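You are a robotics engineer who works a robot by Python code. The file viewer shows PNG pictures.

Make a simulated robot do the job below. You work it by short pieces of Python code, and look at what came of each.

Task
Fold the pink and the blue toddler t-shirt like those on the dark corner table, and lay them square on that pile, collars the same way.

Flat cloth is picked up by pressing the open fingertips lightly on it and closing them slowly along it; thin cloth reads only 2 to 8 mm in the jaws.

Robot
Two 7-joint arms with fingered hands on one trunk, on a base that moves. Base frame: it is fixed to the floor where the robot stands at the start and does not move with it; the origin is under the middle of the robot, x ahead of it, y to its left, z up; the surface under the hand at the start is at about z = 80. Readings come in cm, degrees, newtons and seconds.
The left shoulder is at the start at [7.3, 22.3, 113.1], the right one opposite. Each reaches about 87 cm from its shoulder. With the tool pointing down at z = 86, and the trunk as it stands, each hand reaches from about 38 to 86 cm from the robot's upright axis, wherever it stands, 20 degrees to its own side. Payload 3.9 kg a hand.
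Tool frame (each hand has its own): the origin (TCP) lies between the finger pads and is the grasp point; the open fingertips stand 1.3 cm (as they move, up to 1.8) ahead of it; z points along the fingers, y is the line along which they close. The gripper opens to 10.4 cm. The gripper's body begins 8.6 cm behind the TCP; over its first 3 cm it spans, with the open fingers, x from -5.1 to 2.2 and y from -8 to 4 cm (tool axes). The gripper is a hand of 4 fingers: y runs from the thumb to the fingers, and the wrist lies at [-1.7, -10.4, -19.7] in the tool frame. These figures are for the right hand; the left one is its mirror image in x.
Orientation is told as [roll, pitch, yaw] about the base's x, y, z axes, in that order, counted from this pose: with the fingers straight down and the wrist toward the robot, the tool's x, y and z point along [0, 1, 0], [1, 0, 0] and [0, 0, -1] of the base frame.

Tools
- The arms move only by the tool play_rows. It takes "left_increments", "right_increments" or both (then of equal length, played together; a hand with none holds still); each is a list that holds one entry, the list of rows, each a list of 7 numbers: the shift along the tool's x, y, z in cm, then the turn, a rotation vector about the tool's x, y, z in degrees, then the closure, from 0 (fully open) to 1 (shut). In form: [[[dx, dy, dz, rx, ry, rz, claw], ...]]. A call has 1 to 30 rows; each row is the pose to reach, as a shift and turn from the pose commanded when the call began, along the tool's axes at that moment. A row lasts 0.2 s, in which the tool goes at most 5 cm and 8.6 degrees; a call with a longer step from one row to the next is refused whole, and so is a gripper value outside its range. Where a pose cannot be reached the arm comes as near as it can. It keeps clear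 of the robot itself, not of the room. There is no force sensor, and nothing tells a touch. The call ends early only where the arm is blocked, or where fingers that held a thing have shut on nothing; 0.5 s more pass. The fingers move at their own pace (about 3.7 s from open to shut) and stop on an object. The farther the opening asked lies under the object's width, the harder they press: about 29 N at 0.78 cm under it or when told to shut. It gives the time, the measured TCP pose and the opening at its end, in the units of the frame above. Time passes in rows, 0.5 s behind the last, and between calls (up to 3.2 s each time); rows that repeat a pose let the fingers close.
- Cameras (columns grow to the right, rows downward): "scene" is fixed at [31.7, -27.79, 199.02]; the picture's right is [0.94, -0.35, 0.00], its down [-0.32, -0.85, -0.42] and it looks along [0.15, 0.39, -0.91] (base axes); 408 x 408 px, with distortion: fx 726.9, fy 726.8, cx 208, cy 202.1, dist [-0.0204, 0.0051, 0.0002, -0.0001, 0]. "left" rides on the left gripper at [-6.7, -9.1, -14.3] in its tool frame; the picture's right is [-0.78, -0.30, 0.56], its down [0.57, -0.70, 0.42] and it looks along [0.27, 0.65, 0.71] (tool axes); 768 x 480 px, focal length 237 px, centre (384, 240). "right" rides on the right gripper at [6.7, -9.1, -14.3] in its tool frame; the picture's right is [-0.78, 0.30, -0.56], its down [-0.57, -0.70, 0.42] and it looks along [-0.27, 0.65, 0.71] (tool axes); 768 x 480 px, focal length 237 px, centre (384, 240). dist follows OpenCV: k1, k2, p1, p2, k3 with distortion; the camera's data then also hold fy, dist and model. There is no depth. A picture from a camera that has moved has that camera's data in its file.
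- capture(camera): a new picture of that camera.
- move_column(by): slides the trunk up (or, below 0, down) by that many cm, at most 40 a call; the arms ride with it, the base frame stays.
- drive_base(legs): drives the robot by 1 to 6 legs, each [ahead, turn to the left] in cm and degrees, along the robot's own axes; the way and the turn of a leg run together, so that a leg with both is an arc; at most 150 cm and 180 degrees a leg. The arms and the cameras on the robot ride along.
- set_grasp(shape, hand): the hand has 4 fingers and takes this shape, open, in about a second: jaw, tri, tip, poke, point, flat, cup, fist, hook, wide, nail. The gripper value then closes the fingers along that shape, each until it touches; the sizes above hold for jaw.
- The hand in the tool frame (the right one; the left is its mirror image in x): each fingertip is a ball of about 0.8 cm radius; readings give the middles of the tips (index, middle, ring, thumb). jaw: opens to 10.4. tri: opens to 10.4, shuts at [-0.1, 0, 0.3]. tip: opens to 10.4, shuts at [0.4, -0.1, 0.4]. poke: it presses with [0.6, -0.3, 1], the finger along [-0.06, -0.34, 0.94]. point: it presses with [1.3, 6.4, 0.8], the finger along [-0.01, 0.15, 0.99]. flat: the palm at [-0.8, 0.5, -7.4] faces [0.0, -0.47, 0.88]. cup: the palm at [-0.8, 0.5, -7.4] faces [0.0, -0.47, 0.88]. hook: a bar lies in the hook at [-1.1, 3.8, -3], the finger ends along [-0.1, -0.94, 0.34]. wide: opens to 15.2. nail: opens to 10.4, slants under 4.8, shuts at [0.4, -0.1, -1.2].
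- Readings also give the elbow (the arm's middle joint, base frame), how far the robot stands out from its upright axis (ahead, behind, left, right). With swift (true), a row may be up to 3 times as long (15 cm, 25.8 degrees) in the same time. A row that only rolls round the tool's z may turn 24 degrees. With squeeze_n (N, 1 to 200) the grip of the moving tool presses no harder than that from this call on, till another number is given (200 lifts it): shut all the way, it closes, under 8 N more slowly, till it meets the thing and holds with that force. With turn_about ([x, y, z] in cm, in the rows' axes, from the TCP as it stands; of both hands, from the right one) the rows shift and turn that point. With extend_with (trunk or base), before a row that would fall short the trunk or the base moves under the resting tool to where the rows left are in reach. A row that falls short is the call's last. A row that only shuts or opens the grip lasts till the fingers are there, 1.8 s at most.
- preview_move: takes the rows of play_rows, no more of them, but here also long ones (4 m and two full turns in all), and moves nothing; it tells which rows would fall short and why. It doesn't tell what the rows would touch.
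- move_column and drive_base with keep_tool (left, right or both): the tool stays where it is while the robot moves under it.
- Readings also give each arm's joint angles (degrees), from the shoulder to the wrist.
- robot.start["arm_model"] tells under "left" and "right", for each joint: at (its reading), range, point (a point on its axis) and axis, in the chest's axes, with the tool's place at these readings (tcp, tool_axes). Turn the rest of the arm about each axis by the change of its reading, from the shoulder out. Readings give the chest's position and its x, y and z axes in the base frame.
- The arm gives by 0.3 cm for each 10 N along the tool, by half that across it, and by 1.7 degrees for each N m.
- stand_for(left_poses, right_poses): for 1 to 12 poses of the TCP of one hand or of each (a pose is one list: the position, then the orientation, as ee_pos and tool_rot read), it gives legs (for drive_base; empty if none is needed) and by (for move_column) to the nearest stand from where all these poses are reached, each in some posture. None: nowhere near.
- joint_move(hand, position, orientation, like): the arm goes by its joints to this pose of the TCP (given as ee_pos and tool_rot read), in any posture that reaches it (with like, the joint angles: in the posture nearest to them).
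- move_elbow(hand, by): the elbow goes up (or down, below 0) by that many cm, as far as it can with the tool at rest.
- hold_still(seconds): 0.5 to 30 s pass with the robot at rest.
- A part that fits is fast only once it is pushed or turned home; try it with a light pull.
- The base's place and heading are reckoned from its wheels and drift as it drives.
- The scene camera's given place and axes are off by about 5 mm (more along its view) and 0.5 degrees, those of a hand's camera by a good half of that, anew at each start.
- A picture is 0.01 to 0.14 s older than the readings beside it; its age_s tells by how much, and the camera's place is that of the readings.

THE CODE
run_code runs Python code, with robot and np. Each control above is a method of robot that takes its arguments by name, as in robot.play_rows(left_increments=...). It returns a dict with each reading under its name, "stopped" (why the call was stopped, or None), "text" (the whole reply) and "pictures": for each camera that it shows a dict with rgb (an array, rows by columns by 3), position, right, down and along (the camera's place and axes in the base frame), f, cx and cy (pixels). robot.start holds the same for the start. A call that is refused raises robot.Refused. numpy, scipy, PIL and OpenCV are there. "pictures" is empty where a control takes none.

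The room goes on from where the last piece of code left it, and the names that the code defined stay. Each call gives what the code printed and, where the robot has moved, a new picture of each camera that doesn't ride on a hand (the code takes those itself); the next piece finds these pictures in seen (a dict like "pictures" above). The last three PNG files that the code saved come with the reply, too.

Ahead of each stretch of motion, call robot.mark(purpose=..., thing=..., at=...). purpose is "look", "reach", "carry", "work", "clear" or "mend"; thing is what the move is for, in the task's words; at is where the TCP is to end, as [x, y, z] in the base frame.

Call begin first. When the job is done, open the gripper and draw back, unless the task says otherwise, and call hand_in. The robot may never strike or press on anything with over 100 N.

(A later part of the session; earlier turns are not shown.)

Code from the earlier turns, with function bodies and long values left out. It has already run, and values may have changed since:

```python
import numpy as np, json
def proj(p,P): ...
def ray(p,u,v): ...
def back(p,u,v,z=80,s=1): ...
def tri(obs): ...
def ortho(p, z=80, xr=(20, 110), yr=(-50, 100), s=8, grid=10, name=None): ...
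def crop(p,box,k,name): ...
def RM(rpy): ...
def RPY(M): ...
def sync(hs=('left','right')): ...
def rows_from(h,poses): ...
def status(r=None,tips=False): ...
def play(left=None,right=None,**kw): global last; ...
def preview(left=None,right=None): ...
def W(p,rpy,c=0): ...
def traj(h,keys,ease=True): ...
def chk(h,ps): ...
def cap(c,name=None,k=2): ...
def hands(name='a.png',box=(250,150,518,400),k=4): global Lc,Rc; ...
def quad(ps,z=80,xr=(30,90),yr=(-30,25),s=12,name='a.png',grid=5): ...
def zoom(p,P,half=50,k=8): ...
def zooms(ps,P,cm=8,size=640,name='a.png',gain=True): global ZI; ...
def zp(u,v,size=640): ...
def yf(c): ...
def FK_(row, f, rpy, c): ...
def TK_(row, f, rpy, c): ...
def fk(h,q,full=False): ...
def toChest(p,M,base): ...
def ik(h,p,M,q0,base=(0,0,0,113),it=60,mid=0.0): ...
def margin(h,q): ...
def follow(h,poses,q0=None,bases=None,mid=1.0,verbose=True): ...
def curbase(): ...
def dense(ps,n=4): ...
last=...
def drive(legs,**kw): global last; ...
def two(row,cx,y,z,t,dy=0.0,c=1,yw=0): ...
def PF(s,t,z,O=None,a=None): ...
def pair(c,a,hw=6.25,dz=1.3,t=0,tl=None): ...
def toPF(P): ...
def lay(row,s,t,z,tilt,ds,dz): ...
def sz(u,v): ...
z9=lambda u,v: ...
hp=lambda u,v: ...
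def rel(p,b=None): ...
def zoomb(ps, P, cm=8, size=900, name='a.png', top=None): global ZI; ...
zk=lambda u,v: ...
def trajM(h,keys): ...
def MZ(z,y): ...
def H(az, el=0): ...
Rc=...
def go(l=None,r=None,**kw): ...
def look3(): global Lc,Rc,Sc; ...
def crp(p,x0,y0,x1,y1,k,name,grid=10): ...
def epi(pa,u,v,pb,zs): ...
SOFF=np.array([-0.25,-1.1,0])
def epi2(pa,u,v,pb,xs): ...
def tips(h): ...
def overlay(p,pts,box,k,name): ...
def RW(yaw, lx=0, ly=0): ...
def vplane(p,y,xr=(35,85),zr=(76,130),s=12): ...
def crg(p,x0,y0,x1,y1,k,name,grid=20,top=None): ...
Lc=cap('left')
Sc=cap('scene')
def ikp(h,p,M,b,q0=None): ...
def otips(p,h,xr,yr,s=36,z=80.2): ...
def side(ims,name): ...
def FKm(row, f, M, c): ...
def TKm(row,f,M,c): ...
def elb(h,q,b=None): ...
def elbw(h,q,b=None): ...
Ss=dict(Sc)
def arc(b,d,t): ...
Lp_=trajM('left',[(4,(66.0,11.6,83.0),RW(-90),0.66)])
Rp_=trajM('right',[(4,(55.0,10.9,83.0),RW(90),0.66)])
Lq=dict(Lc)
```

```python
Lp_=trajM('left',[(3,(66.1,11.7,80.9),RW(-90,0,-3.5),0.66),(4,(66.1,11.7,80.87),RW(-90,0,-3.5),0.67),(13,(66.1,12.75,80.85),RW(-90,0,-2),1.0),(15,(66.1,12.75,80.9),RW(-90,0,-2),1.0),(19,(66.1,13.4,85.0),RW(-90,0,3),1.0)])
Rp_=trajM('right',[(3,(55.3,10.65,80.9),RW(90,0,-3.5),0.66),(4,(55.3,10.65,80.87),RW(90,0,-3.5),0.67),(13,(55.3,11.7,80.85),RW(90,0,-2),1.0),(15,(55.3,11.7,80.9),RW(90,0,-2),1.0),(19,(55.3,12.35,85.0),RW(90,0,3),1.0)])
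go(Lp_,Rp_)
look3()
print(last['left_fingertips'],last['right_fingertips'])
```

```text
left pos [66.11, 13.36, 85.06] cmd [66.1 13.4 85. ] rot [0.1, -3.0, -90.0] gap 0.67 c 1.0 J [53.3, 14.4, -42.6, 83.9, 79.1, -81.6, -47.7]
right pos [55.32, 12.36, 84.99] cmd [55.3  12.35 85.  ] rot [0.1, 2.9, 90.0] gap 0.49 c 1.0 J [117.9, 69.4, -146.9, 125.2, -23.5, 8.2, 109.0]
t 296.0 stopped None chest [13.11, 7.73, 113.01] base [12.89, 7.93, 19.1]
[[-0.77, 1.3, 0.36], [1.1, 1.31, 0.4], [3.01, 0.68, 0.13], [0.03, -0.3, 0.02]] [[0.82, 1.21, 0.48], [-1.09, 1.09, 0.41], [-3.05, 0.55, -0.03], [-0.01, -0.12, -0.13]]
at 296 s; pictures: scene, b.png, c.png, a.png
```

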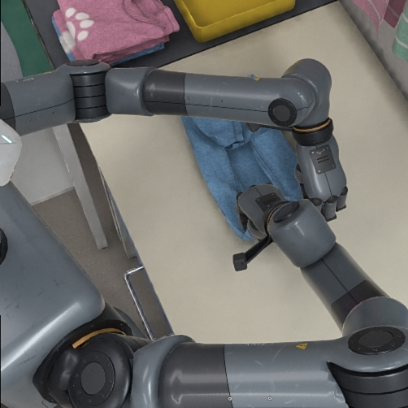

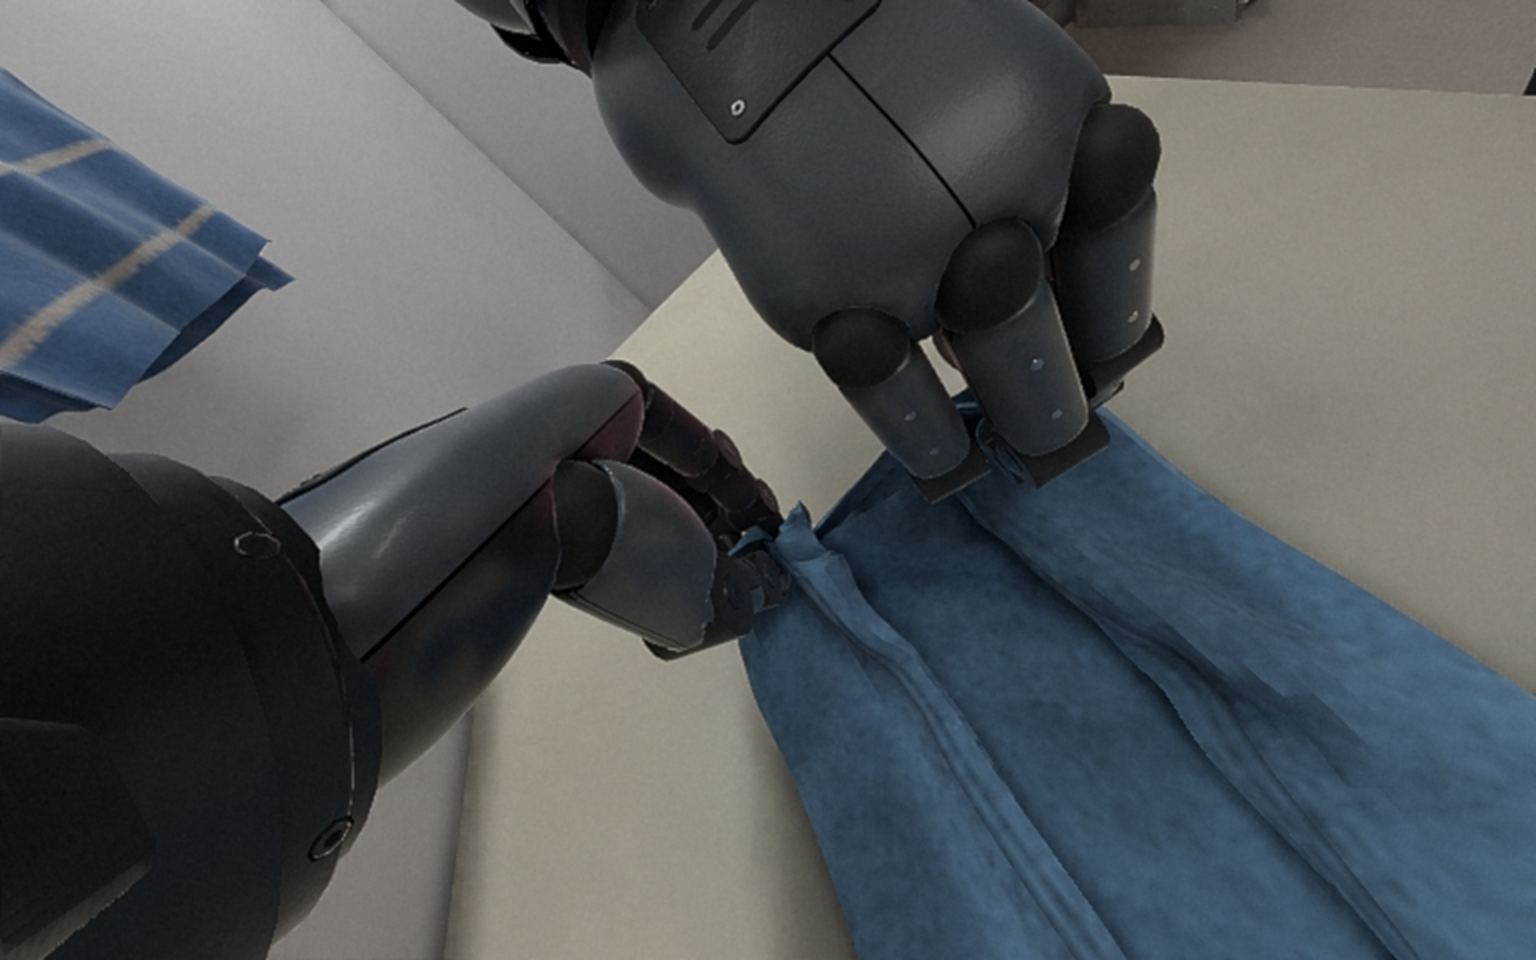

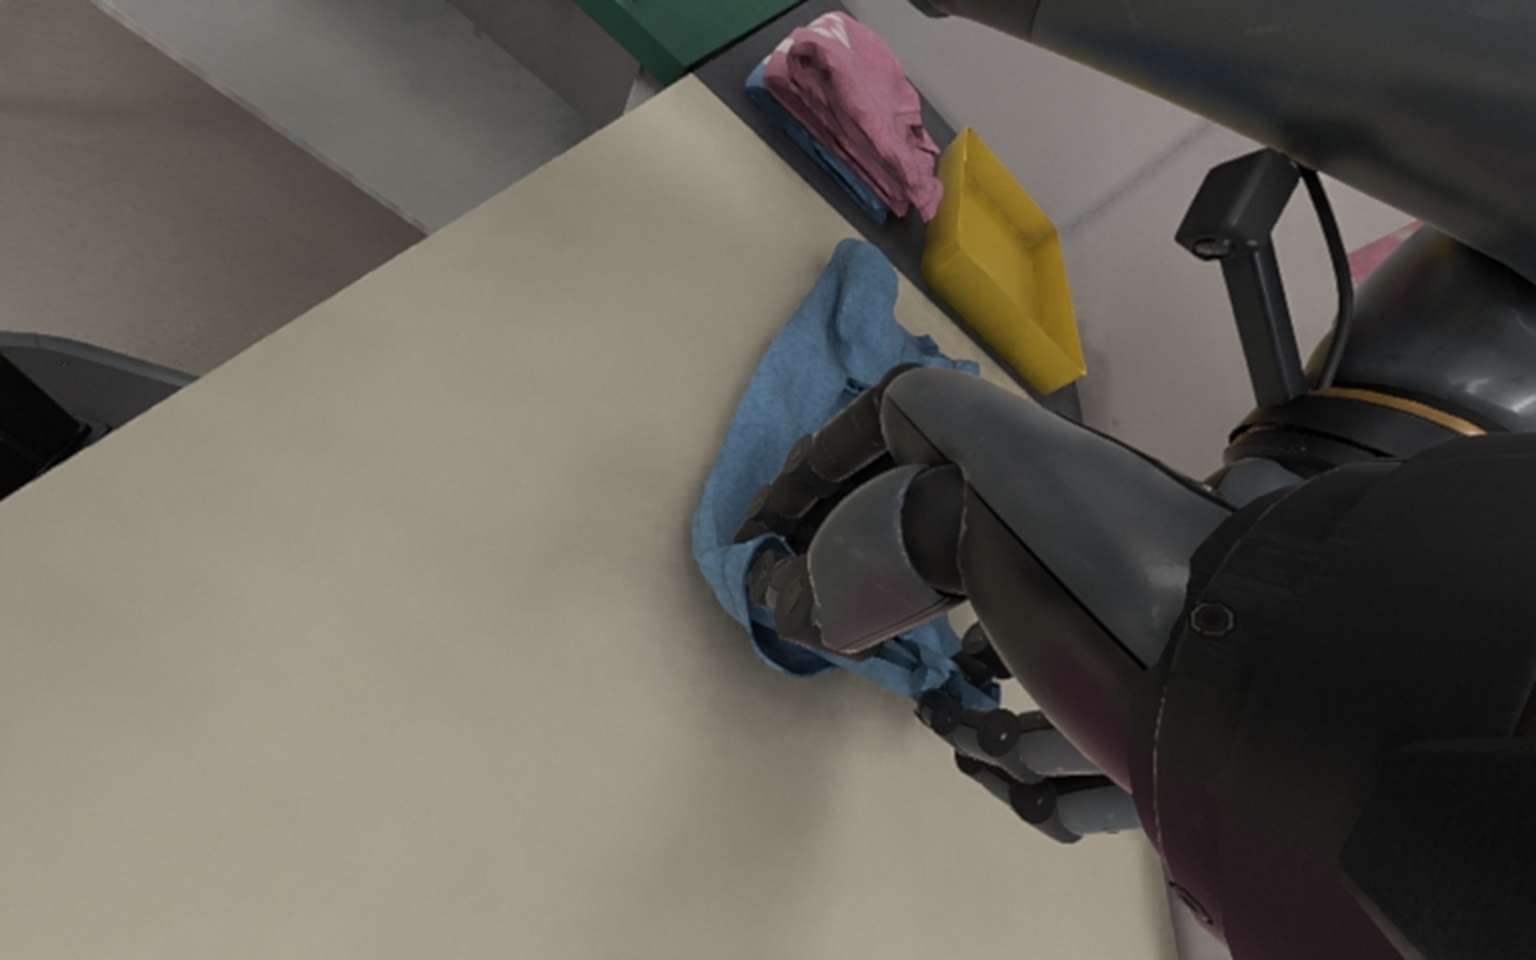

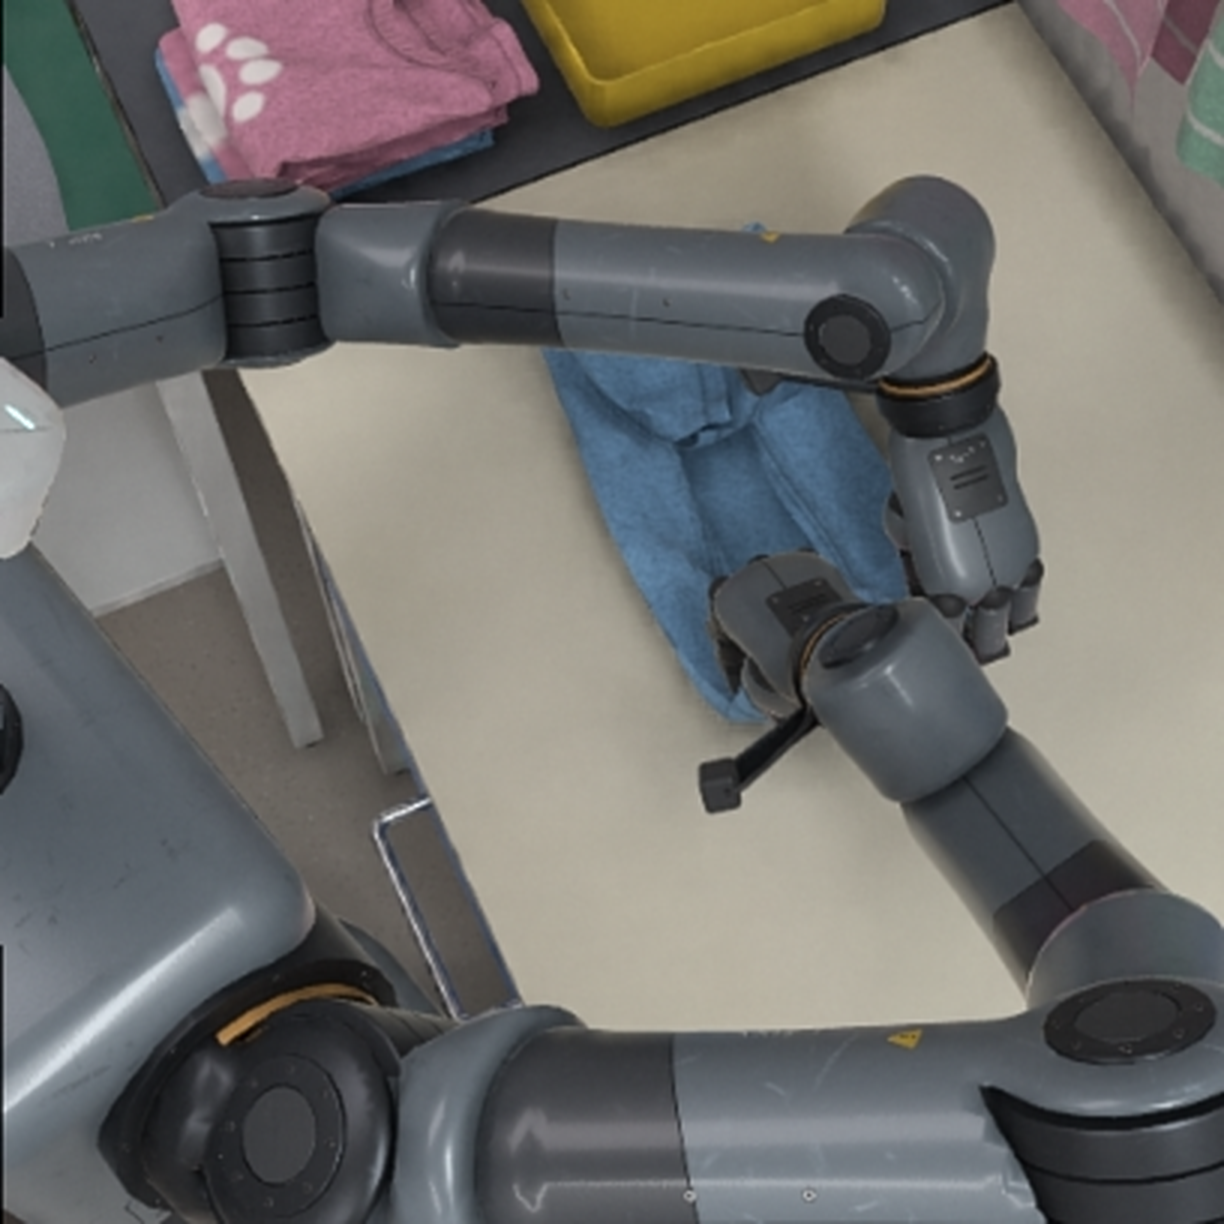

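```python
crg(Rc,335,250,515,375,8,'a.png',10); crg(Lc,340,190,520,330,7,'b.png',10)
Ss=dict(Sc); Ss['position']=np.array(Sc['position'])+SOFF
quad([Ss,Rc],z=81,xr=(42,76),yr=(3,52),s=15,name='c.png')
```

```text
at 296 s; pictures: a.png, b.png, c.png
```

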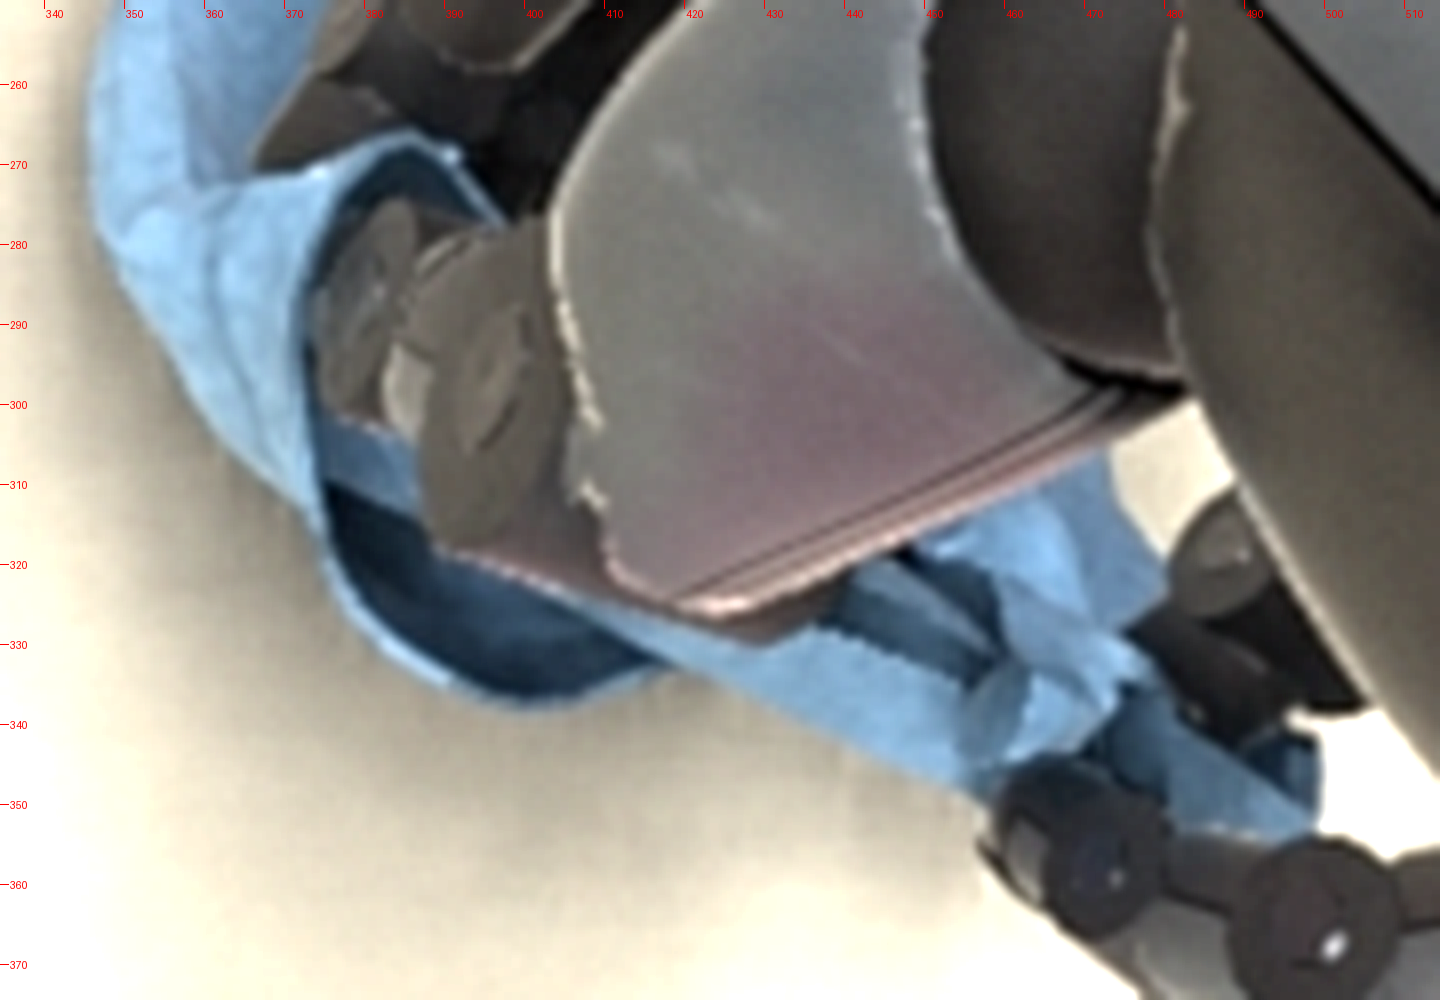

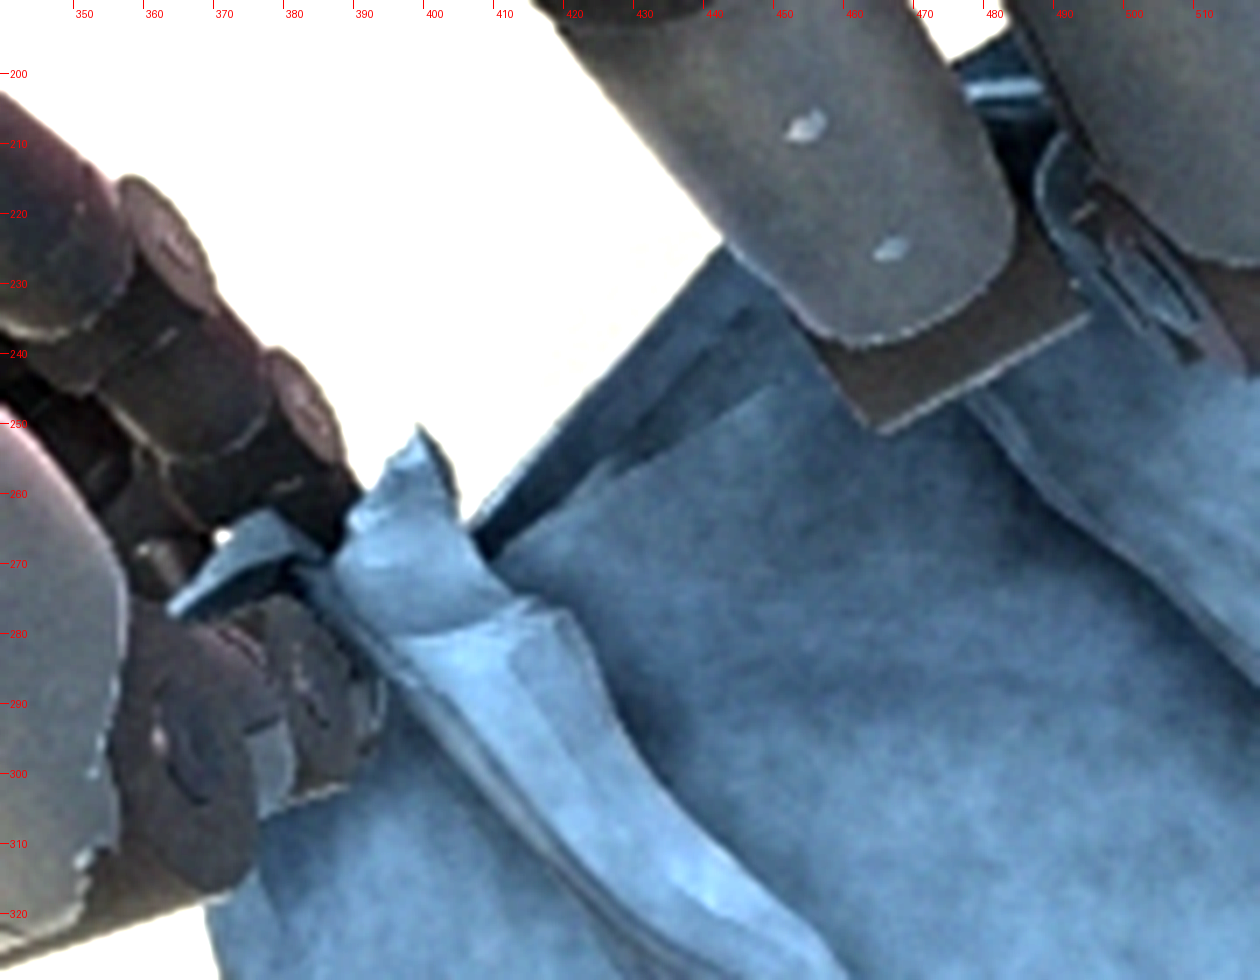

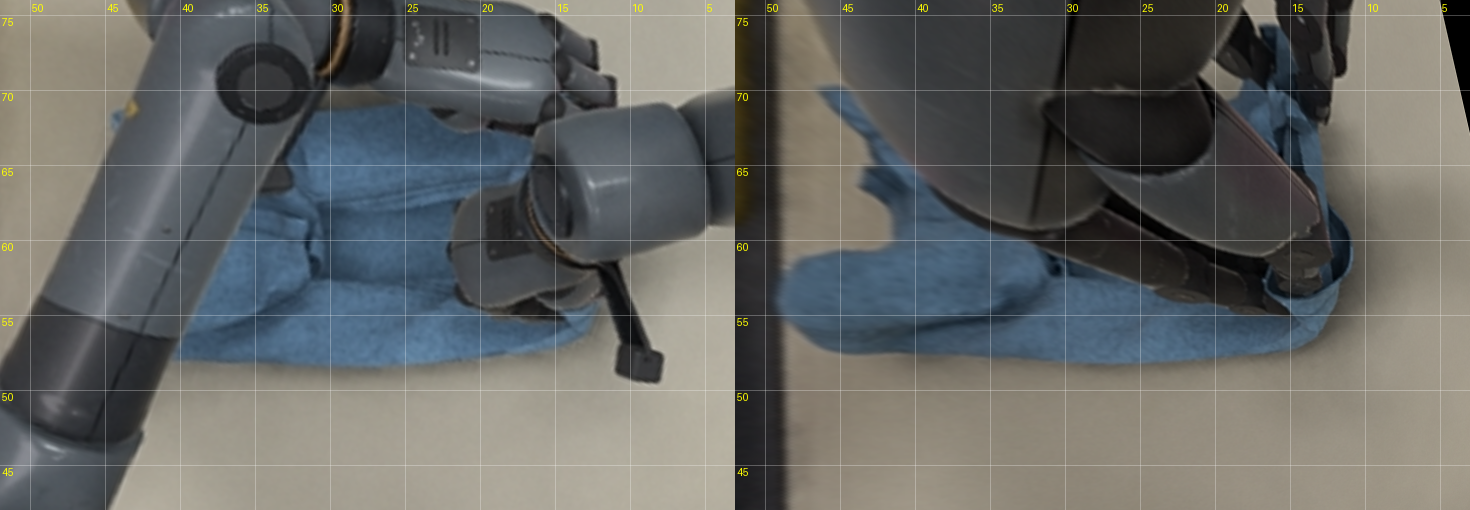

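```python
keys=[(4,17,91.3,9,0),(8,22.5,94.2,14,-.1),(12,28.3,94.5,18,-.3),(16,34,91.8,22,-.5),(20,38,87.6,25,-.6),(23,39.4,84.8,25,-.7)]
Lp_=trajM('left',[(r_,(66.1+dx_,y_+0.5,z_),RW(-90,0,t_),1) for r_,y_,z_,t_,dx_ in keys])
Rp_=trajM('right',[(r_,(55.2+dx_,y_-0.5,z_),RW(90,0,t_),1) for r_,y_,z_,t_,dx_ in keys])
print(chk('left',Lp_),chk('right',Rp_)); follow('right',Rp_[1::3]); print(preview(Lp_,Rp_))
```

```text
(np.float64(2.49), np.float64(1.98)) (np.float64(2.5), np.float64(1.98))
right [55.3 13.8 87.7] [ 0.  5. 90.] J [ 112.   73. -129.  120.  -57.   22.  145.] err 0.0 0.0 elb z 127
right [55.2 17.8 92.3] [ 0. 10. 90.] J [ 119.   65. -125.  116.  -54.   31.  155.] err 0.0 0.0 elb z 130
right [55.1 22.  94.2] [-0. 14. 90.] J [ 126.   53. -127.  109.  -44.   33.  155.] err 0.0 0.0 elb z 133
right [55.  26.3 94.5] [-0. 17. 90.] J [ 129.   41. -128.  101.  -34.   35.  153.] err 0.0 0.0 elb z 134
right [54.8 30.8 93.6] [-0. 20. 90.] J [ 129.   30. -129.   92.  -27.   37.  152.] err 0.0 0.0 elb z 133
right [54.7 34.7 90.9] [-0. 23. 90.] J [ 126.   19. -130.   80.  -23.   41.  152.] err 0.0 0.0 elb z 131
right [54.6 37.5 87.6] [-0. 25. 90.] J [ 121.   11. -129.   70.  -25.   44.  154.] err 0.0 0.0 elb z 127
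right [54.5 38.9 84.8] [-0. 25. 90.] J [ 116.    7. -128.   64.  -28.   44.  155.] err 0.0 0.0 elb z 124
every row is in reach
left fingertips at the last pose, as now bent (base frame): [[64.6, 38.5, 85.0], [66.5, 38.5, 85.0], [68.4, 39.2, 85.0], [65.4, 40.1, 84.7]]
right fingertips at the last pose, as now bent (base frame): [[53.7, 39.8, 84.0], [55.6, 39.8, 84.0], [57.5, 39.4, 84.6], [54.6, 38.9, 85.0]]
at 296 s; pictures: scene
```

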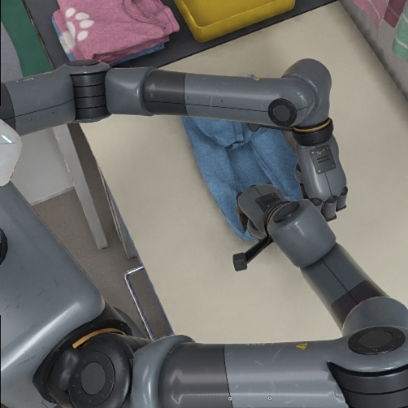

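```python
robot.mark(purpose='work',thing='blue t-shirt, fold the hem up',at=[65.4,39.9,84.8])
go(Lp_,Rp_)
look3(); print(last['left_elbow'],last['right_elbow'])
Ss=dict(Sc); Ss['position']=np.array(Sc['position'])+SOFF
Lq=dict(Lc); Lq['cx']=Lc['cx']-4; Lq['cy']=Lc['cy']-3
quad([Ss,Lq,Rc],z=81,xr=(44,76),yr=(18,52),s=20,name='a.png')
```

```text
left pos [65.43, 39.88, 84.8] cmd [65.4 39.9 84.8] rot [-0.2, -25.0, -89.9] gap 0.65 c 1.0 J [49.5, 28.8, -16.2, 56.7, 101.1, -102.3, -84.1]
right pos [54.58, 38.94, 84.8] cmd [54.5 38.9 84.8] rot [0.0, 24.7, 90.0] gap 0.47 c 1.0 J [119.7, 5.3, -133.7, 65.6, -17.2, 41.5, 150.2]
t 301.1 stopped None chest [13.13, 7.73, 112.99] base [12.89, 7.93, 19.1]
[33.2, 48.09, 99.59] [48.52, 9.19, 124.99]
at 303 s; pictures: scene, b.png, c.png, a.png
```

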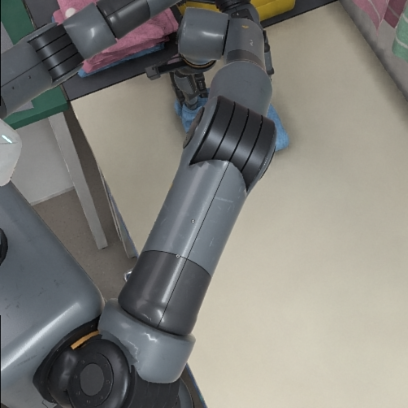

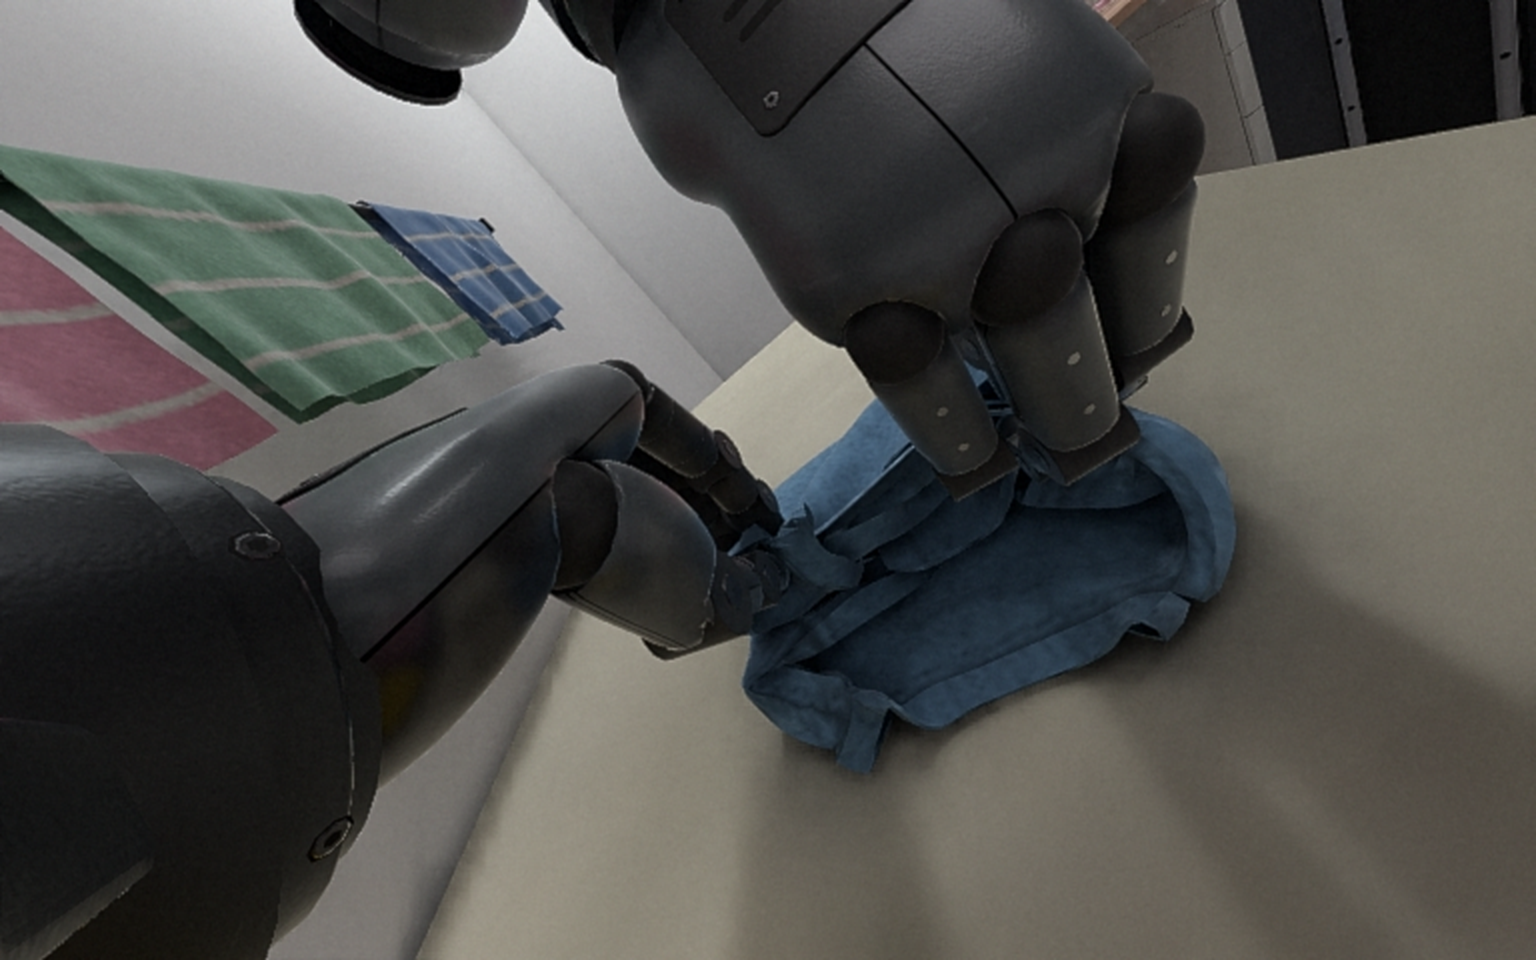

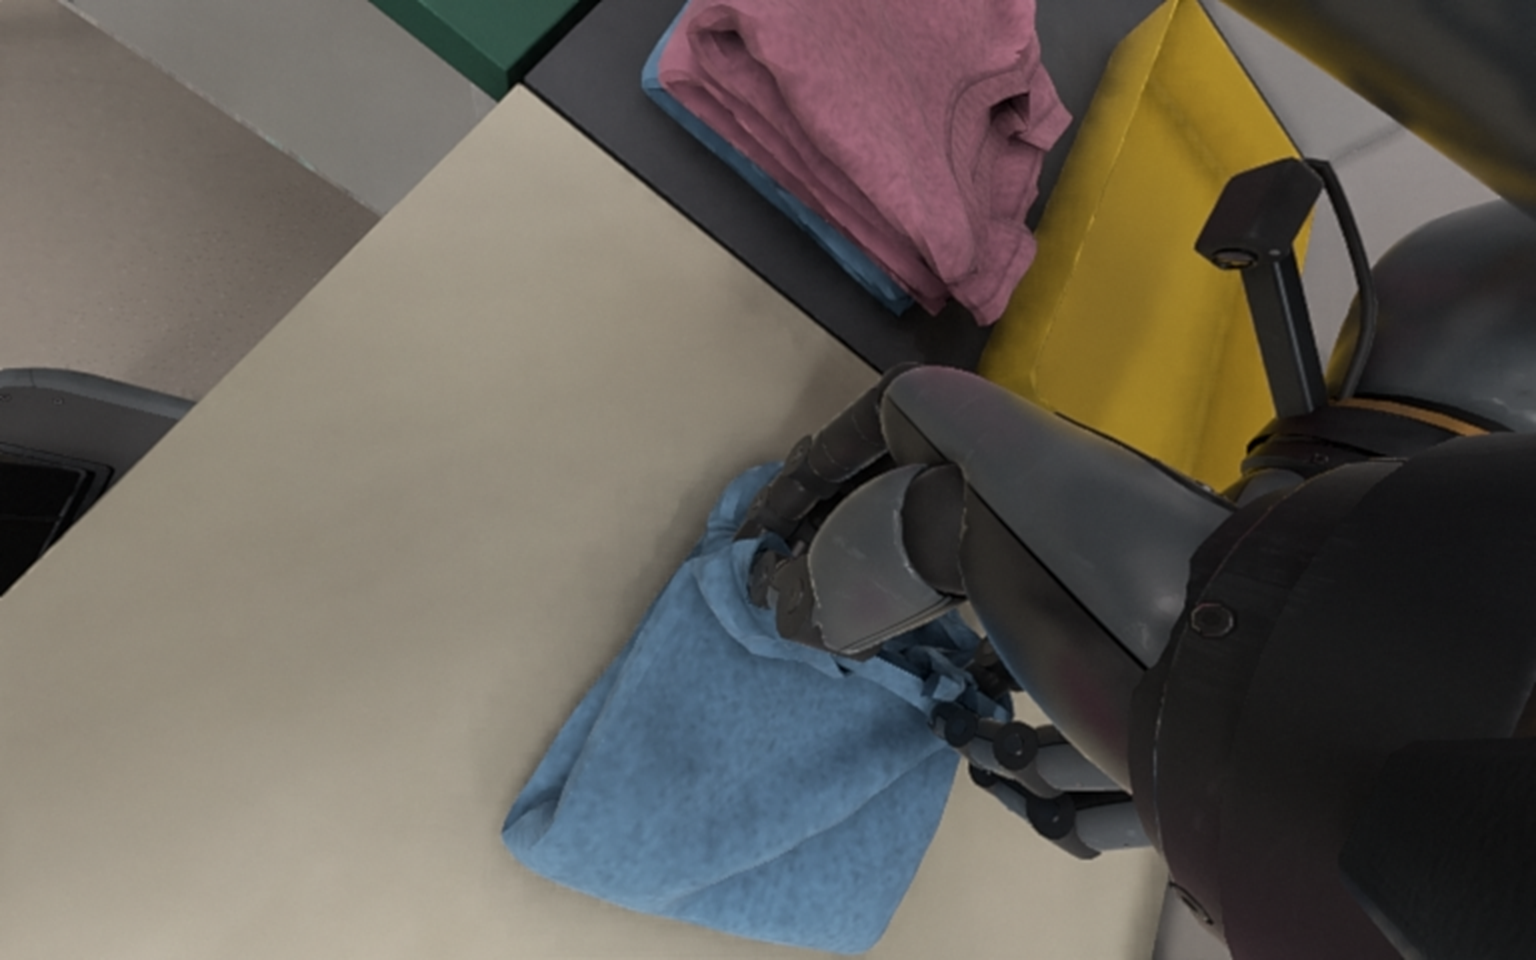

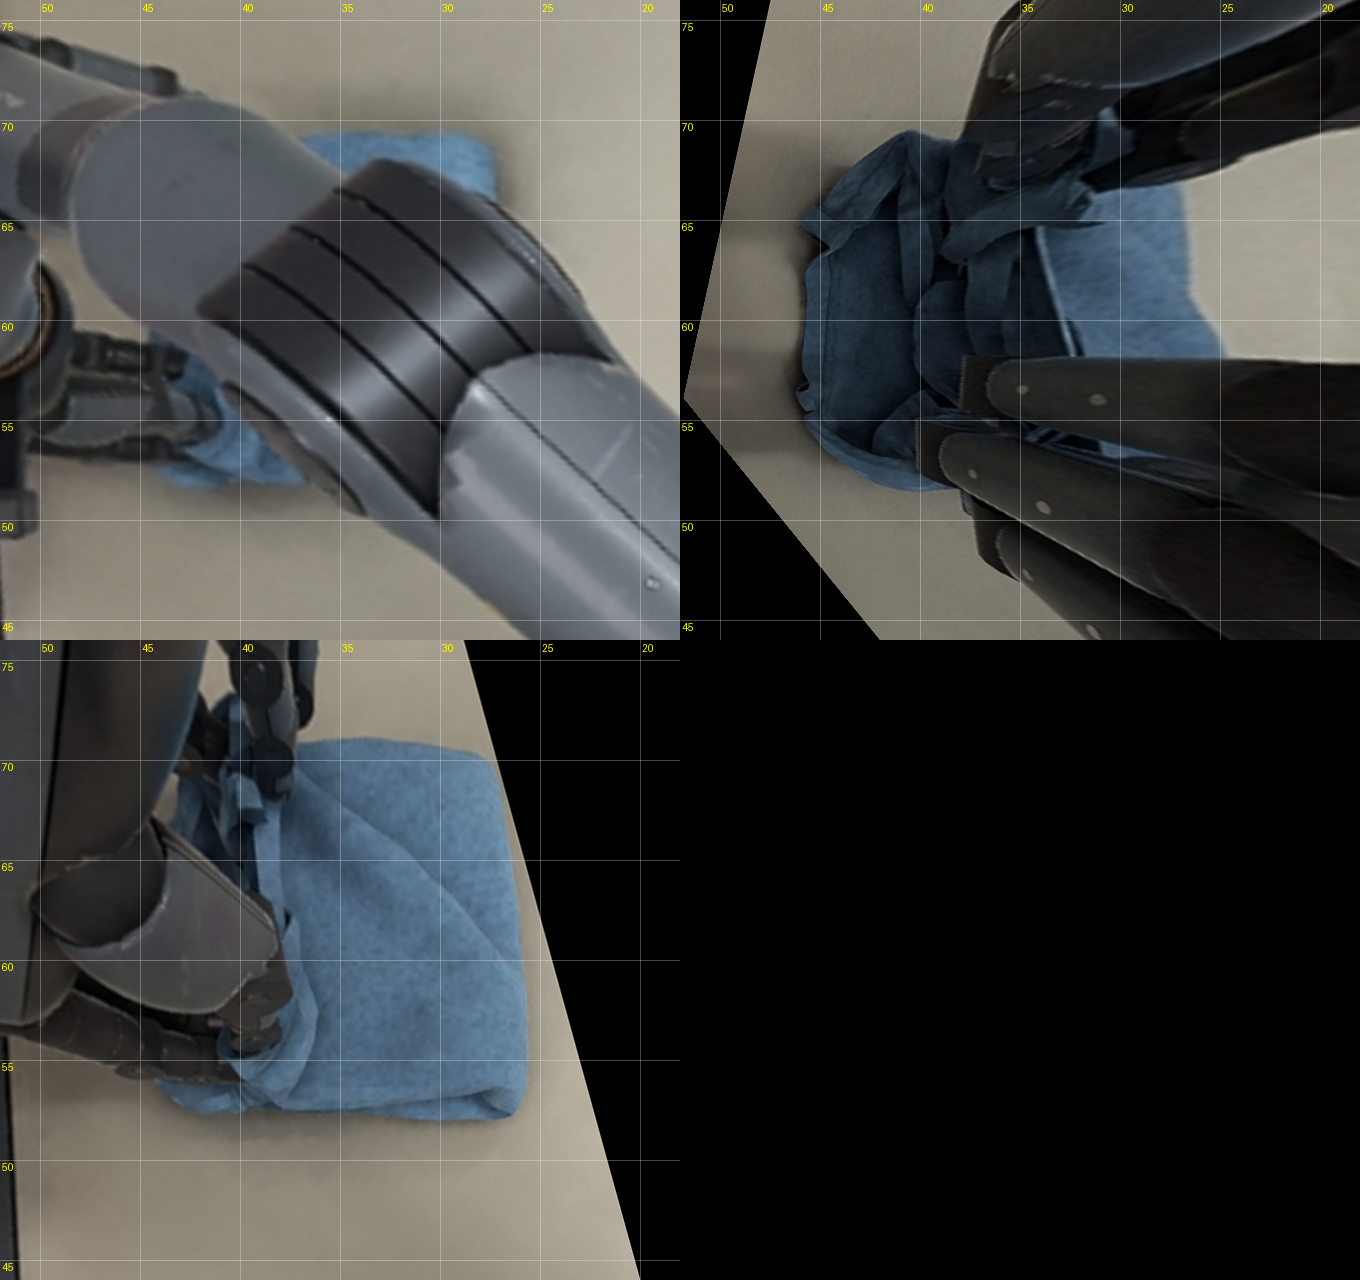

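```python
c_=0.64
Lp_=trajM('left',[(2,(65.4,40.2,84.8),RW(-90,0,22),0.88),FKm(6,(65.4,38.3,84.7),RW(-90,0,14),c_),FKm(10,(65.4,39.5,85.6),RW(-90,0,8),c_)])
Rp_=trajM('right',[(2,(54.5,39.2,84.9),RW(90,0,22),0.88),TKm(6,(54.5,37.6,86.0),RW(90,0,14),c_),TKm(10,(54.5,36.5,87.0),RW(90,0,8),c_)])
print(chk('left',Lp_),chk('right',Rp_))
robot.mark(purpose='reach',thing='blue t-shirt, shoulder corners of the folded packet',at=[65.4,42,81.5])
go(Lp_,Rp_)
look3()
Ss=dict(Sc); Ss['position']=np.array(Sc['position'])+SOFF
Lq=dict(Lc); Lq['cx']=Lc['cx']-4; Lq['cy']=Lc['cy']-3
side([otips(Lq,'left',(49,73),(30,50),z=82,s=32),otips(Rc,'right',(49,73),(30,50),z=82,s=32)],'a.png')
```

```text
(np.float64(0.57), np.float64(2.12)) (np.float64(0.56), np.float64(2.12))
left pos [65.38, 42.24, 85.65] cmd [65.4  42.21 85.6 ] rot [0.0, -7.9, -90.1] gap 3.67 c 0.64 J [50.2, 33.8, -23.3, 68.2, 93.3, -100.0, -77.5]
right pos [54.57, 39.23, 86.99] cmd [54.5  39.2  86.92] rot [-0.1, 7.9, 90.1] gap 3.51 c 0.64 J [118.2, 20.0, -127.3, 82.6, -20.8, 21.8, 145.7]
t 304.9 stopped None chest [13.08, 7.76, 112.92] base [12.89, 7.93, 19.1]
at 305 s; pictures: scene, b.png, c.png, a.png
```

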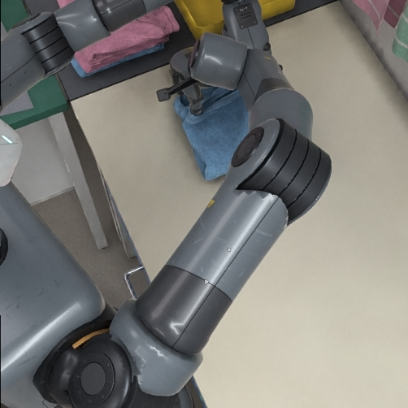

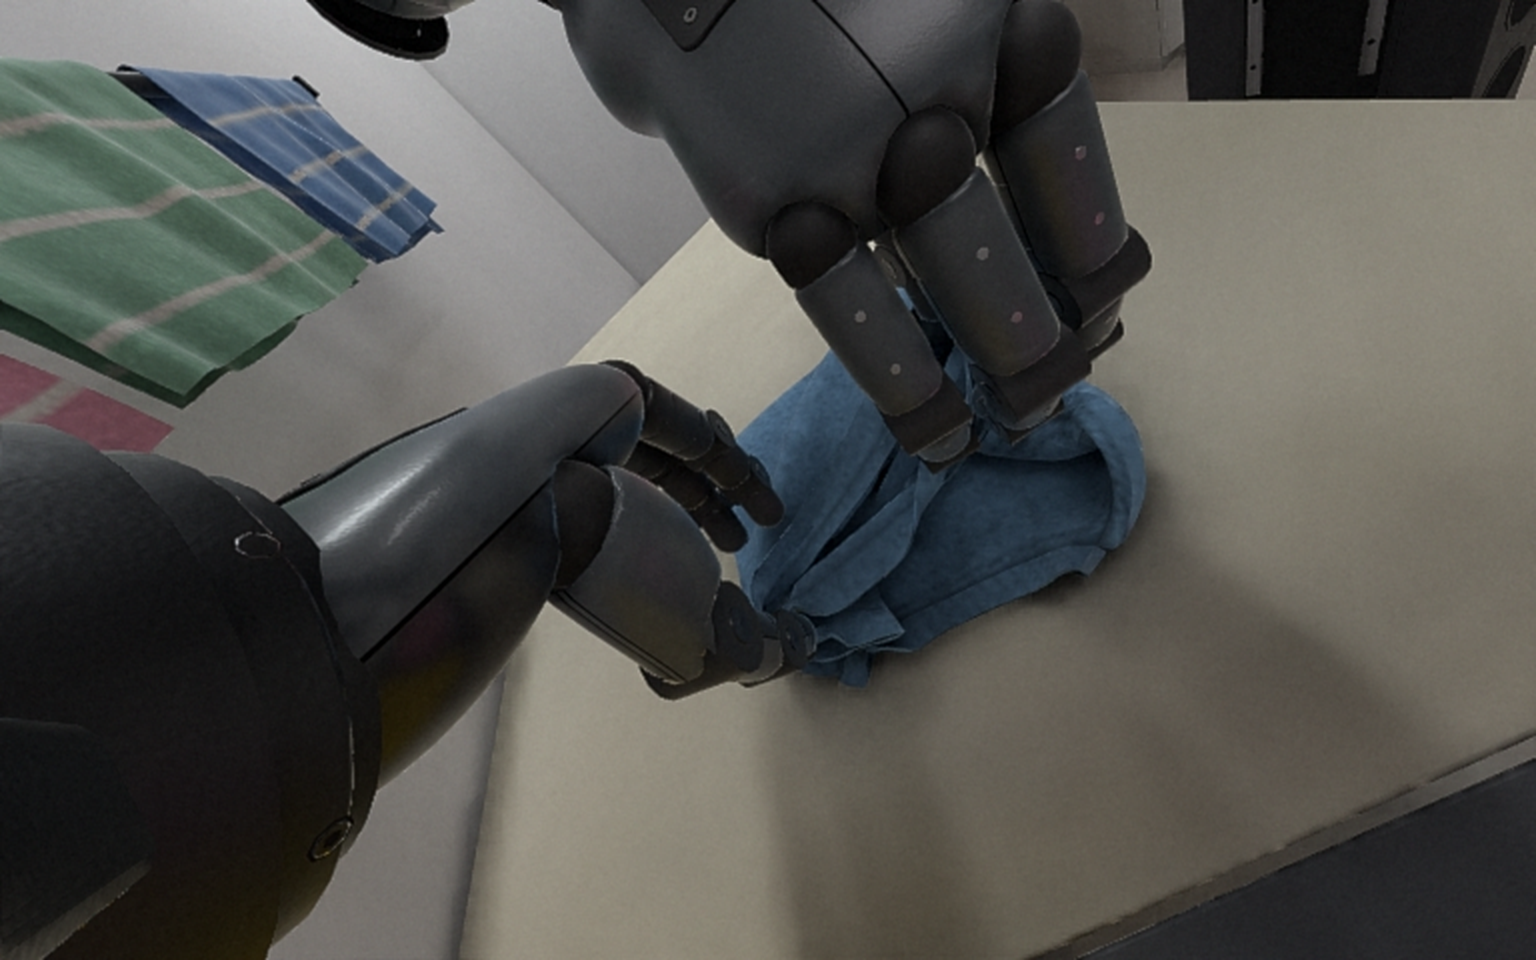

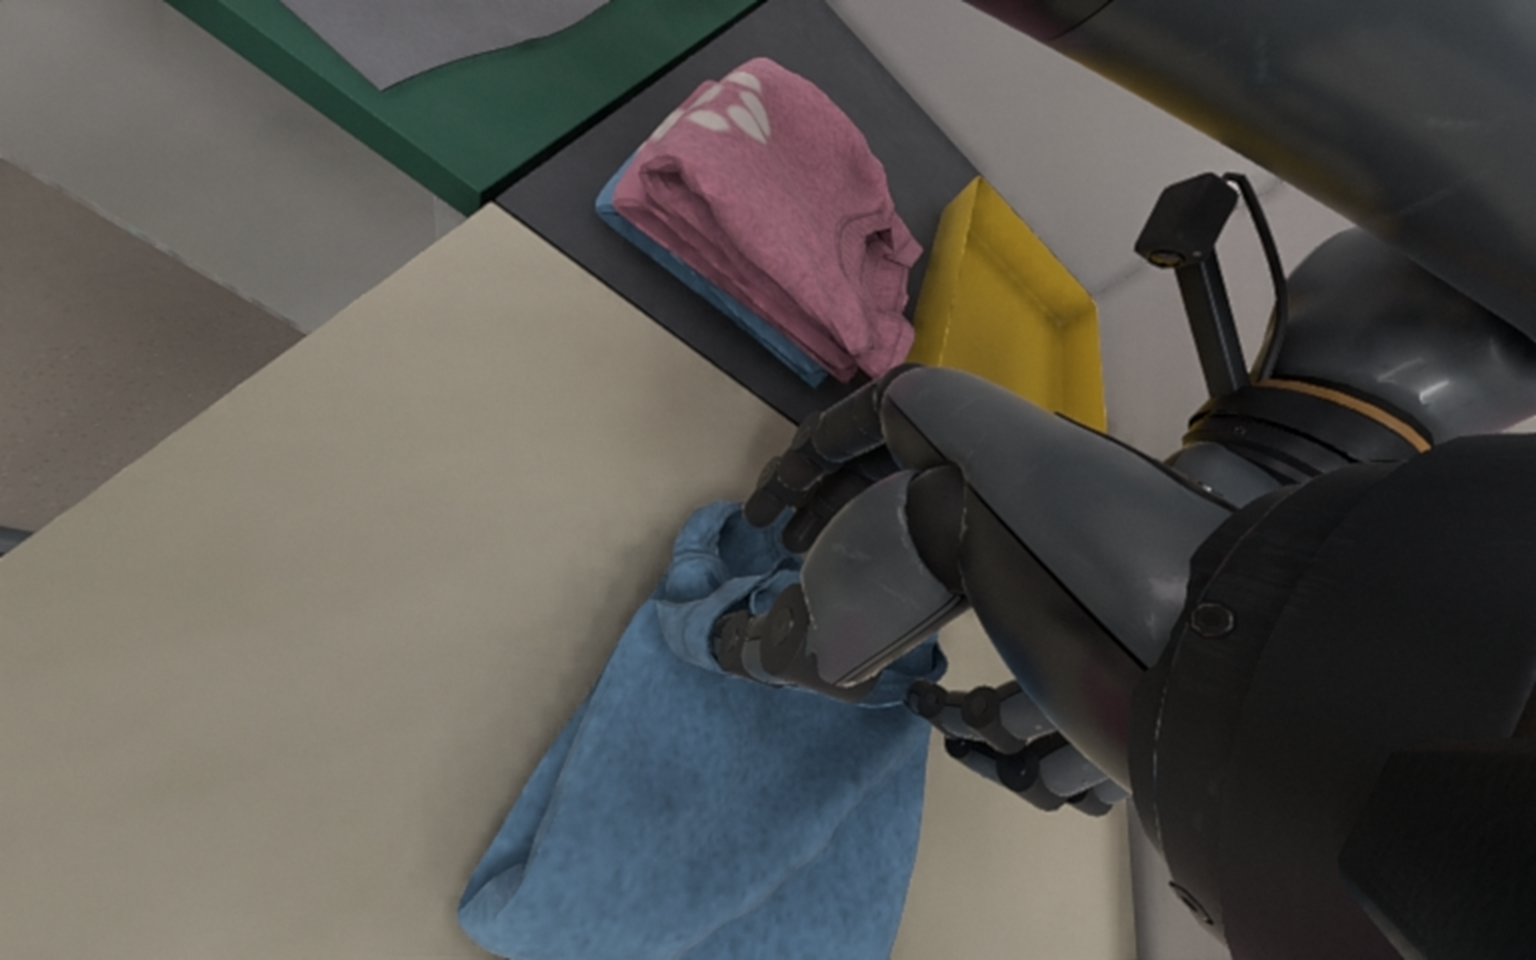

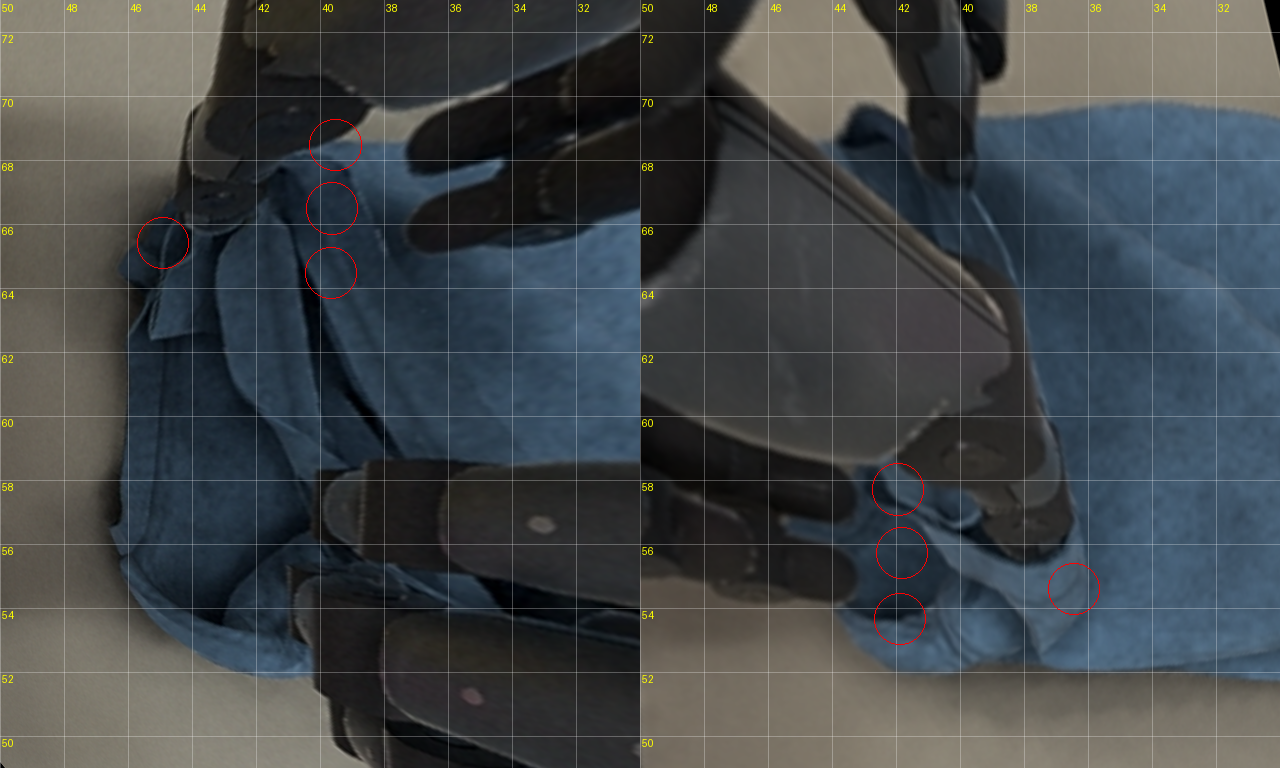

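```python
crg(Rc,305,235,485,375,7,'a.png',10); crg(Lc,360,160,590,355,6,'b.png',10)
crp(Sc,160,70,260,190,10,'c.png')
print(np.round(tips('right'),1),np.round(tips('left'),1),np.round(Rc['position'],1),np.round(Lc['position'],1))
```

```text
[[53.7 41.9 86.3]
 [55.7 41.8 86.2]
 [57.7 41.9 86.7]
 [54.6 36.4 87. ]] [[64.5 39.6 85.6]
 [66.5 39.6 85.6]
 [68.5 39.5 85.9]
 [65.4 44.9 85. ]] [ 48.   32.1 102.3] [58.7 53.2 98.6]
at 305 s; pictures: a.png, b.png, c.png
```

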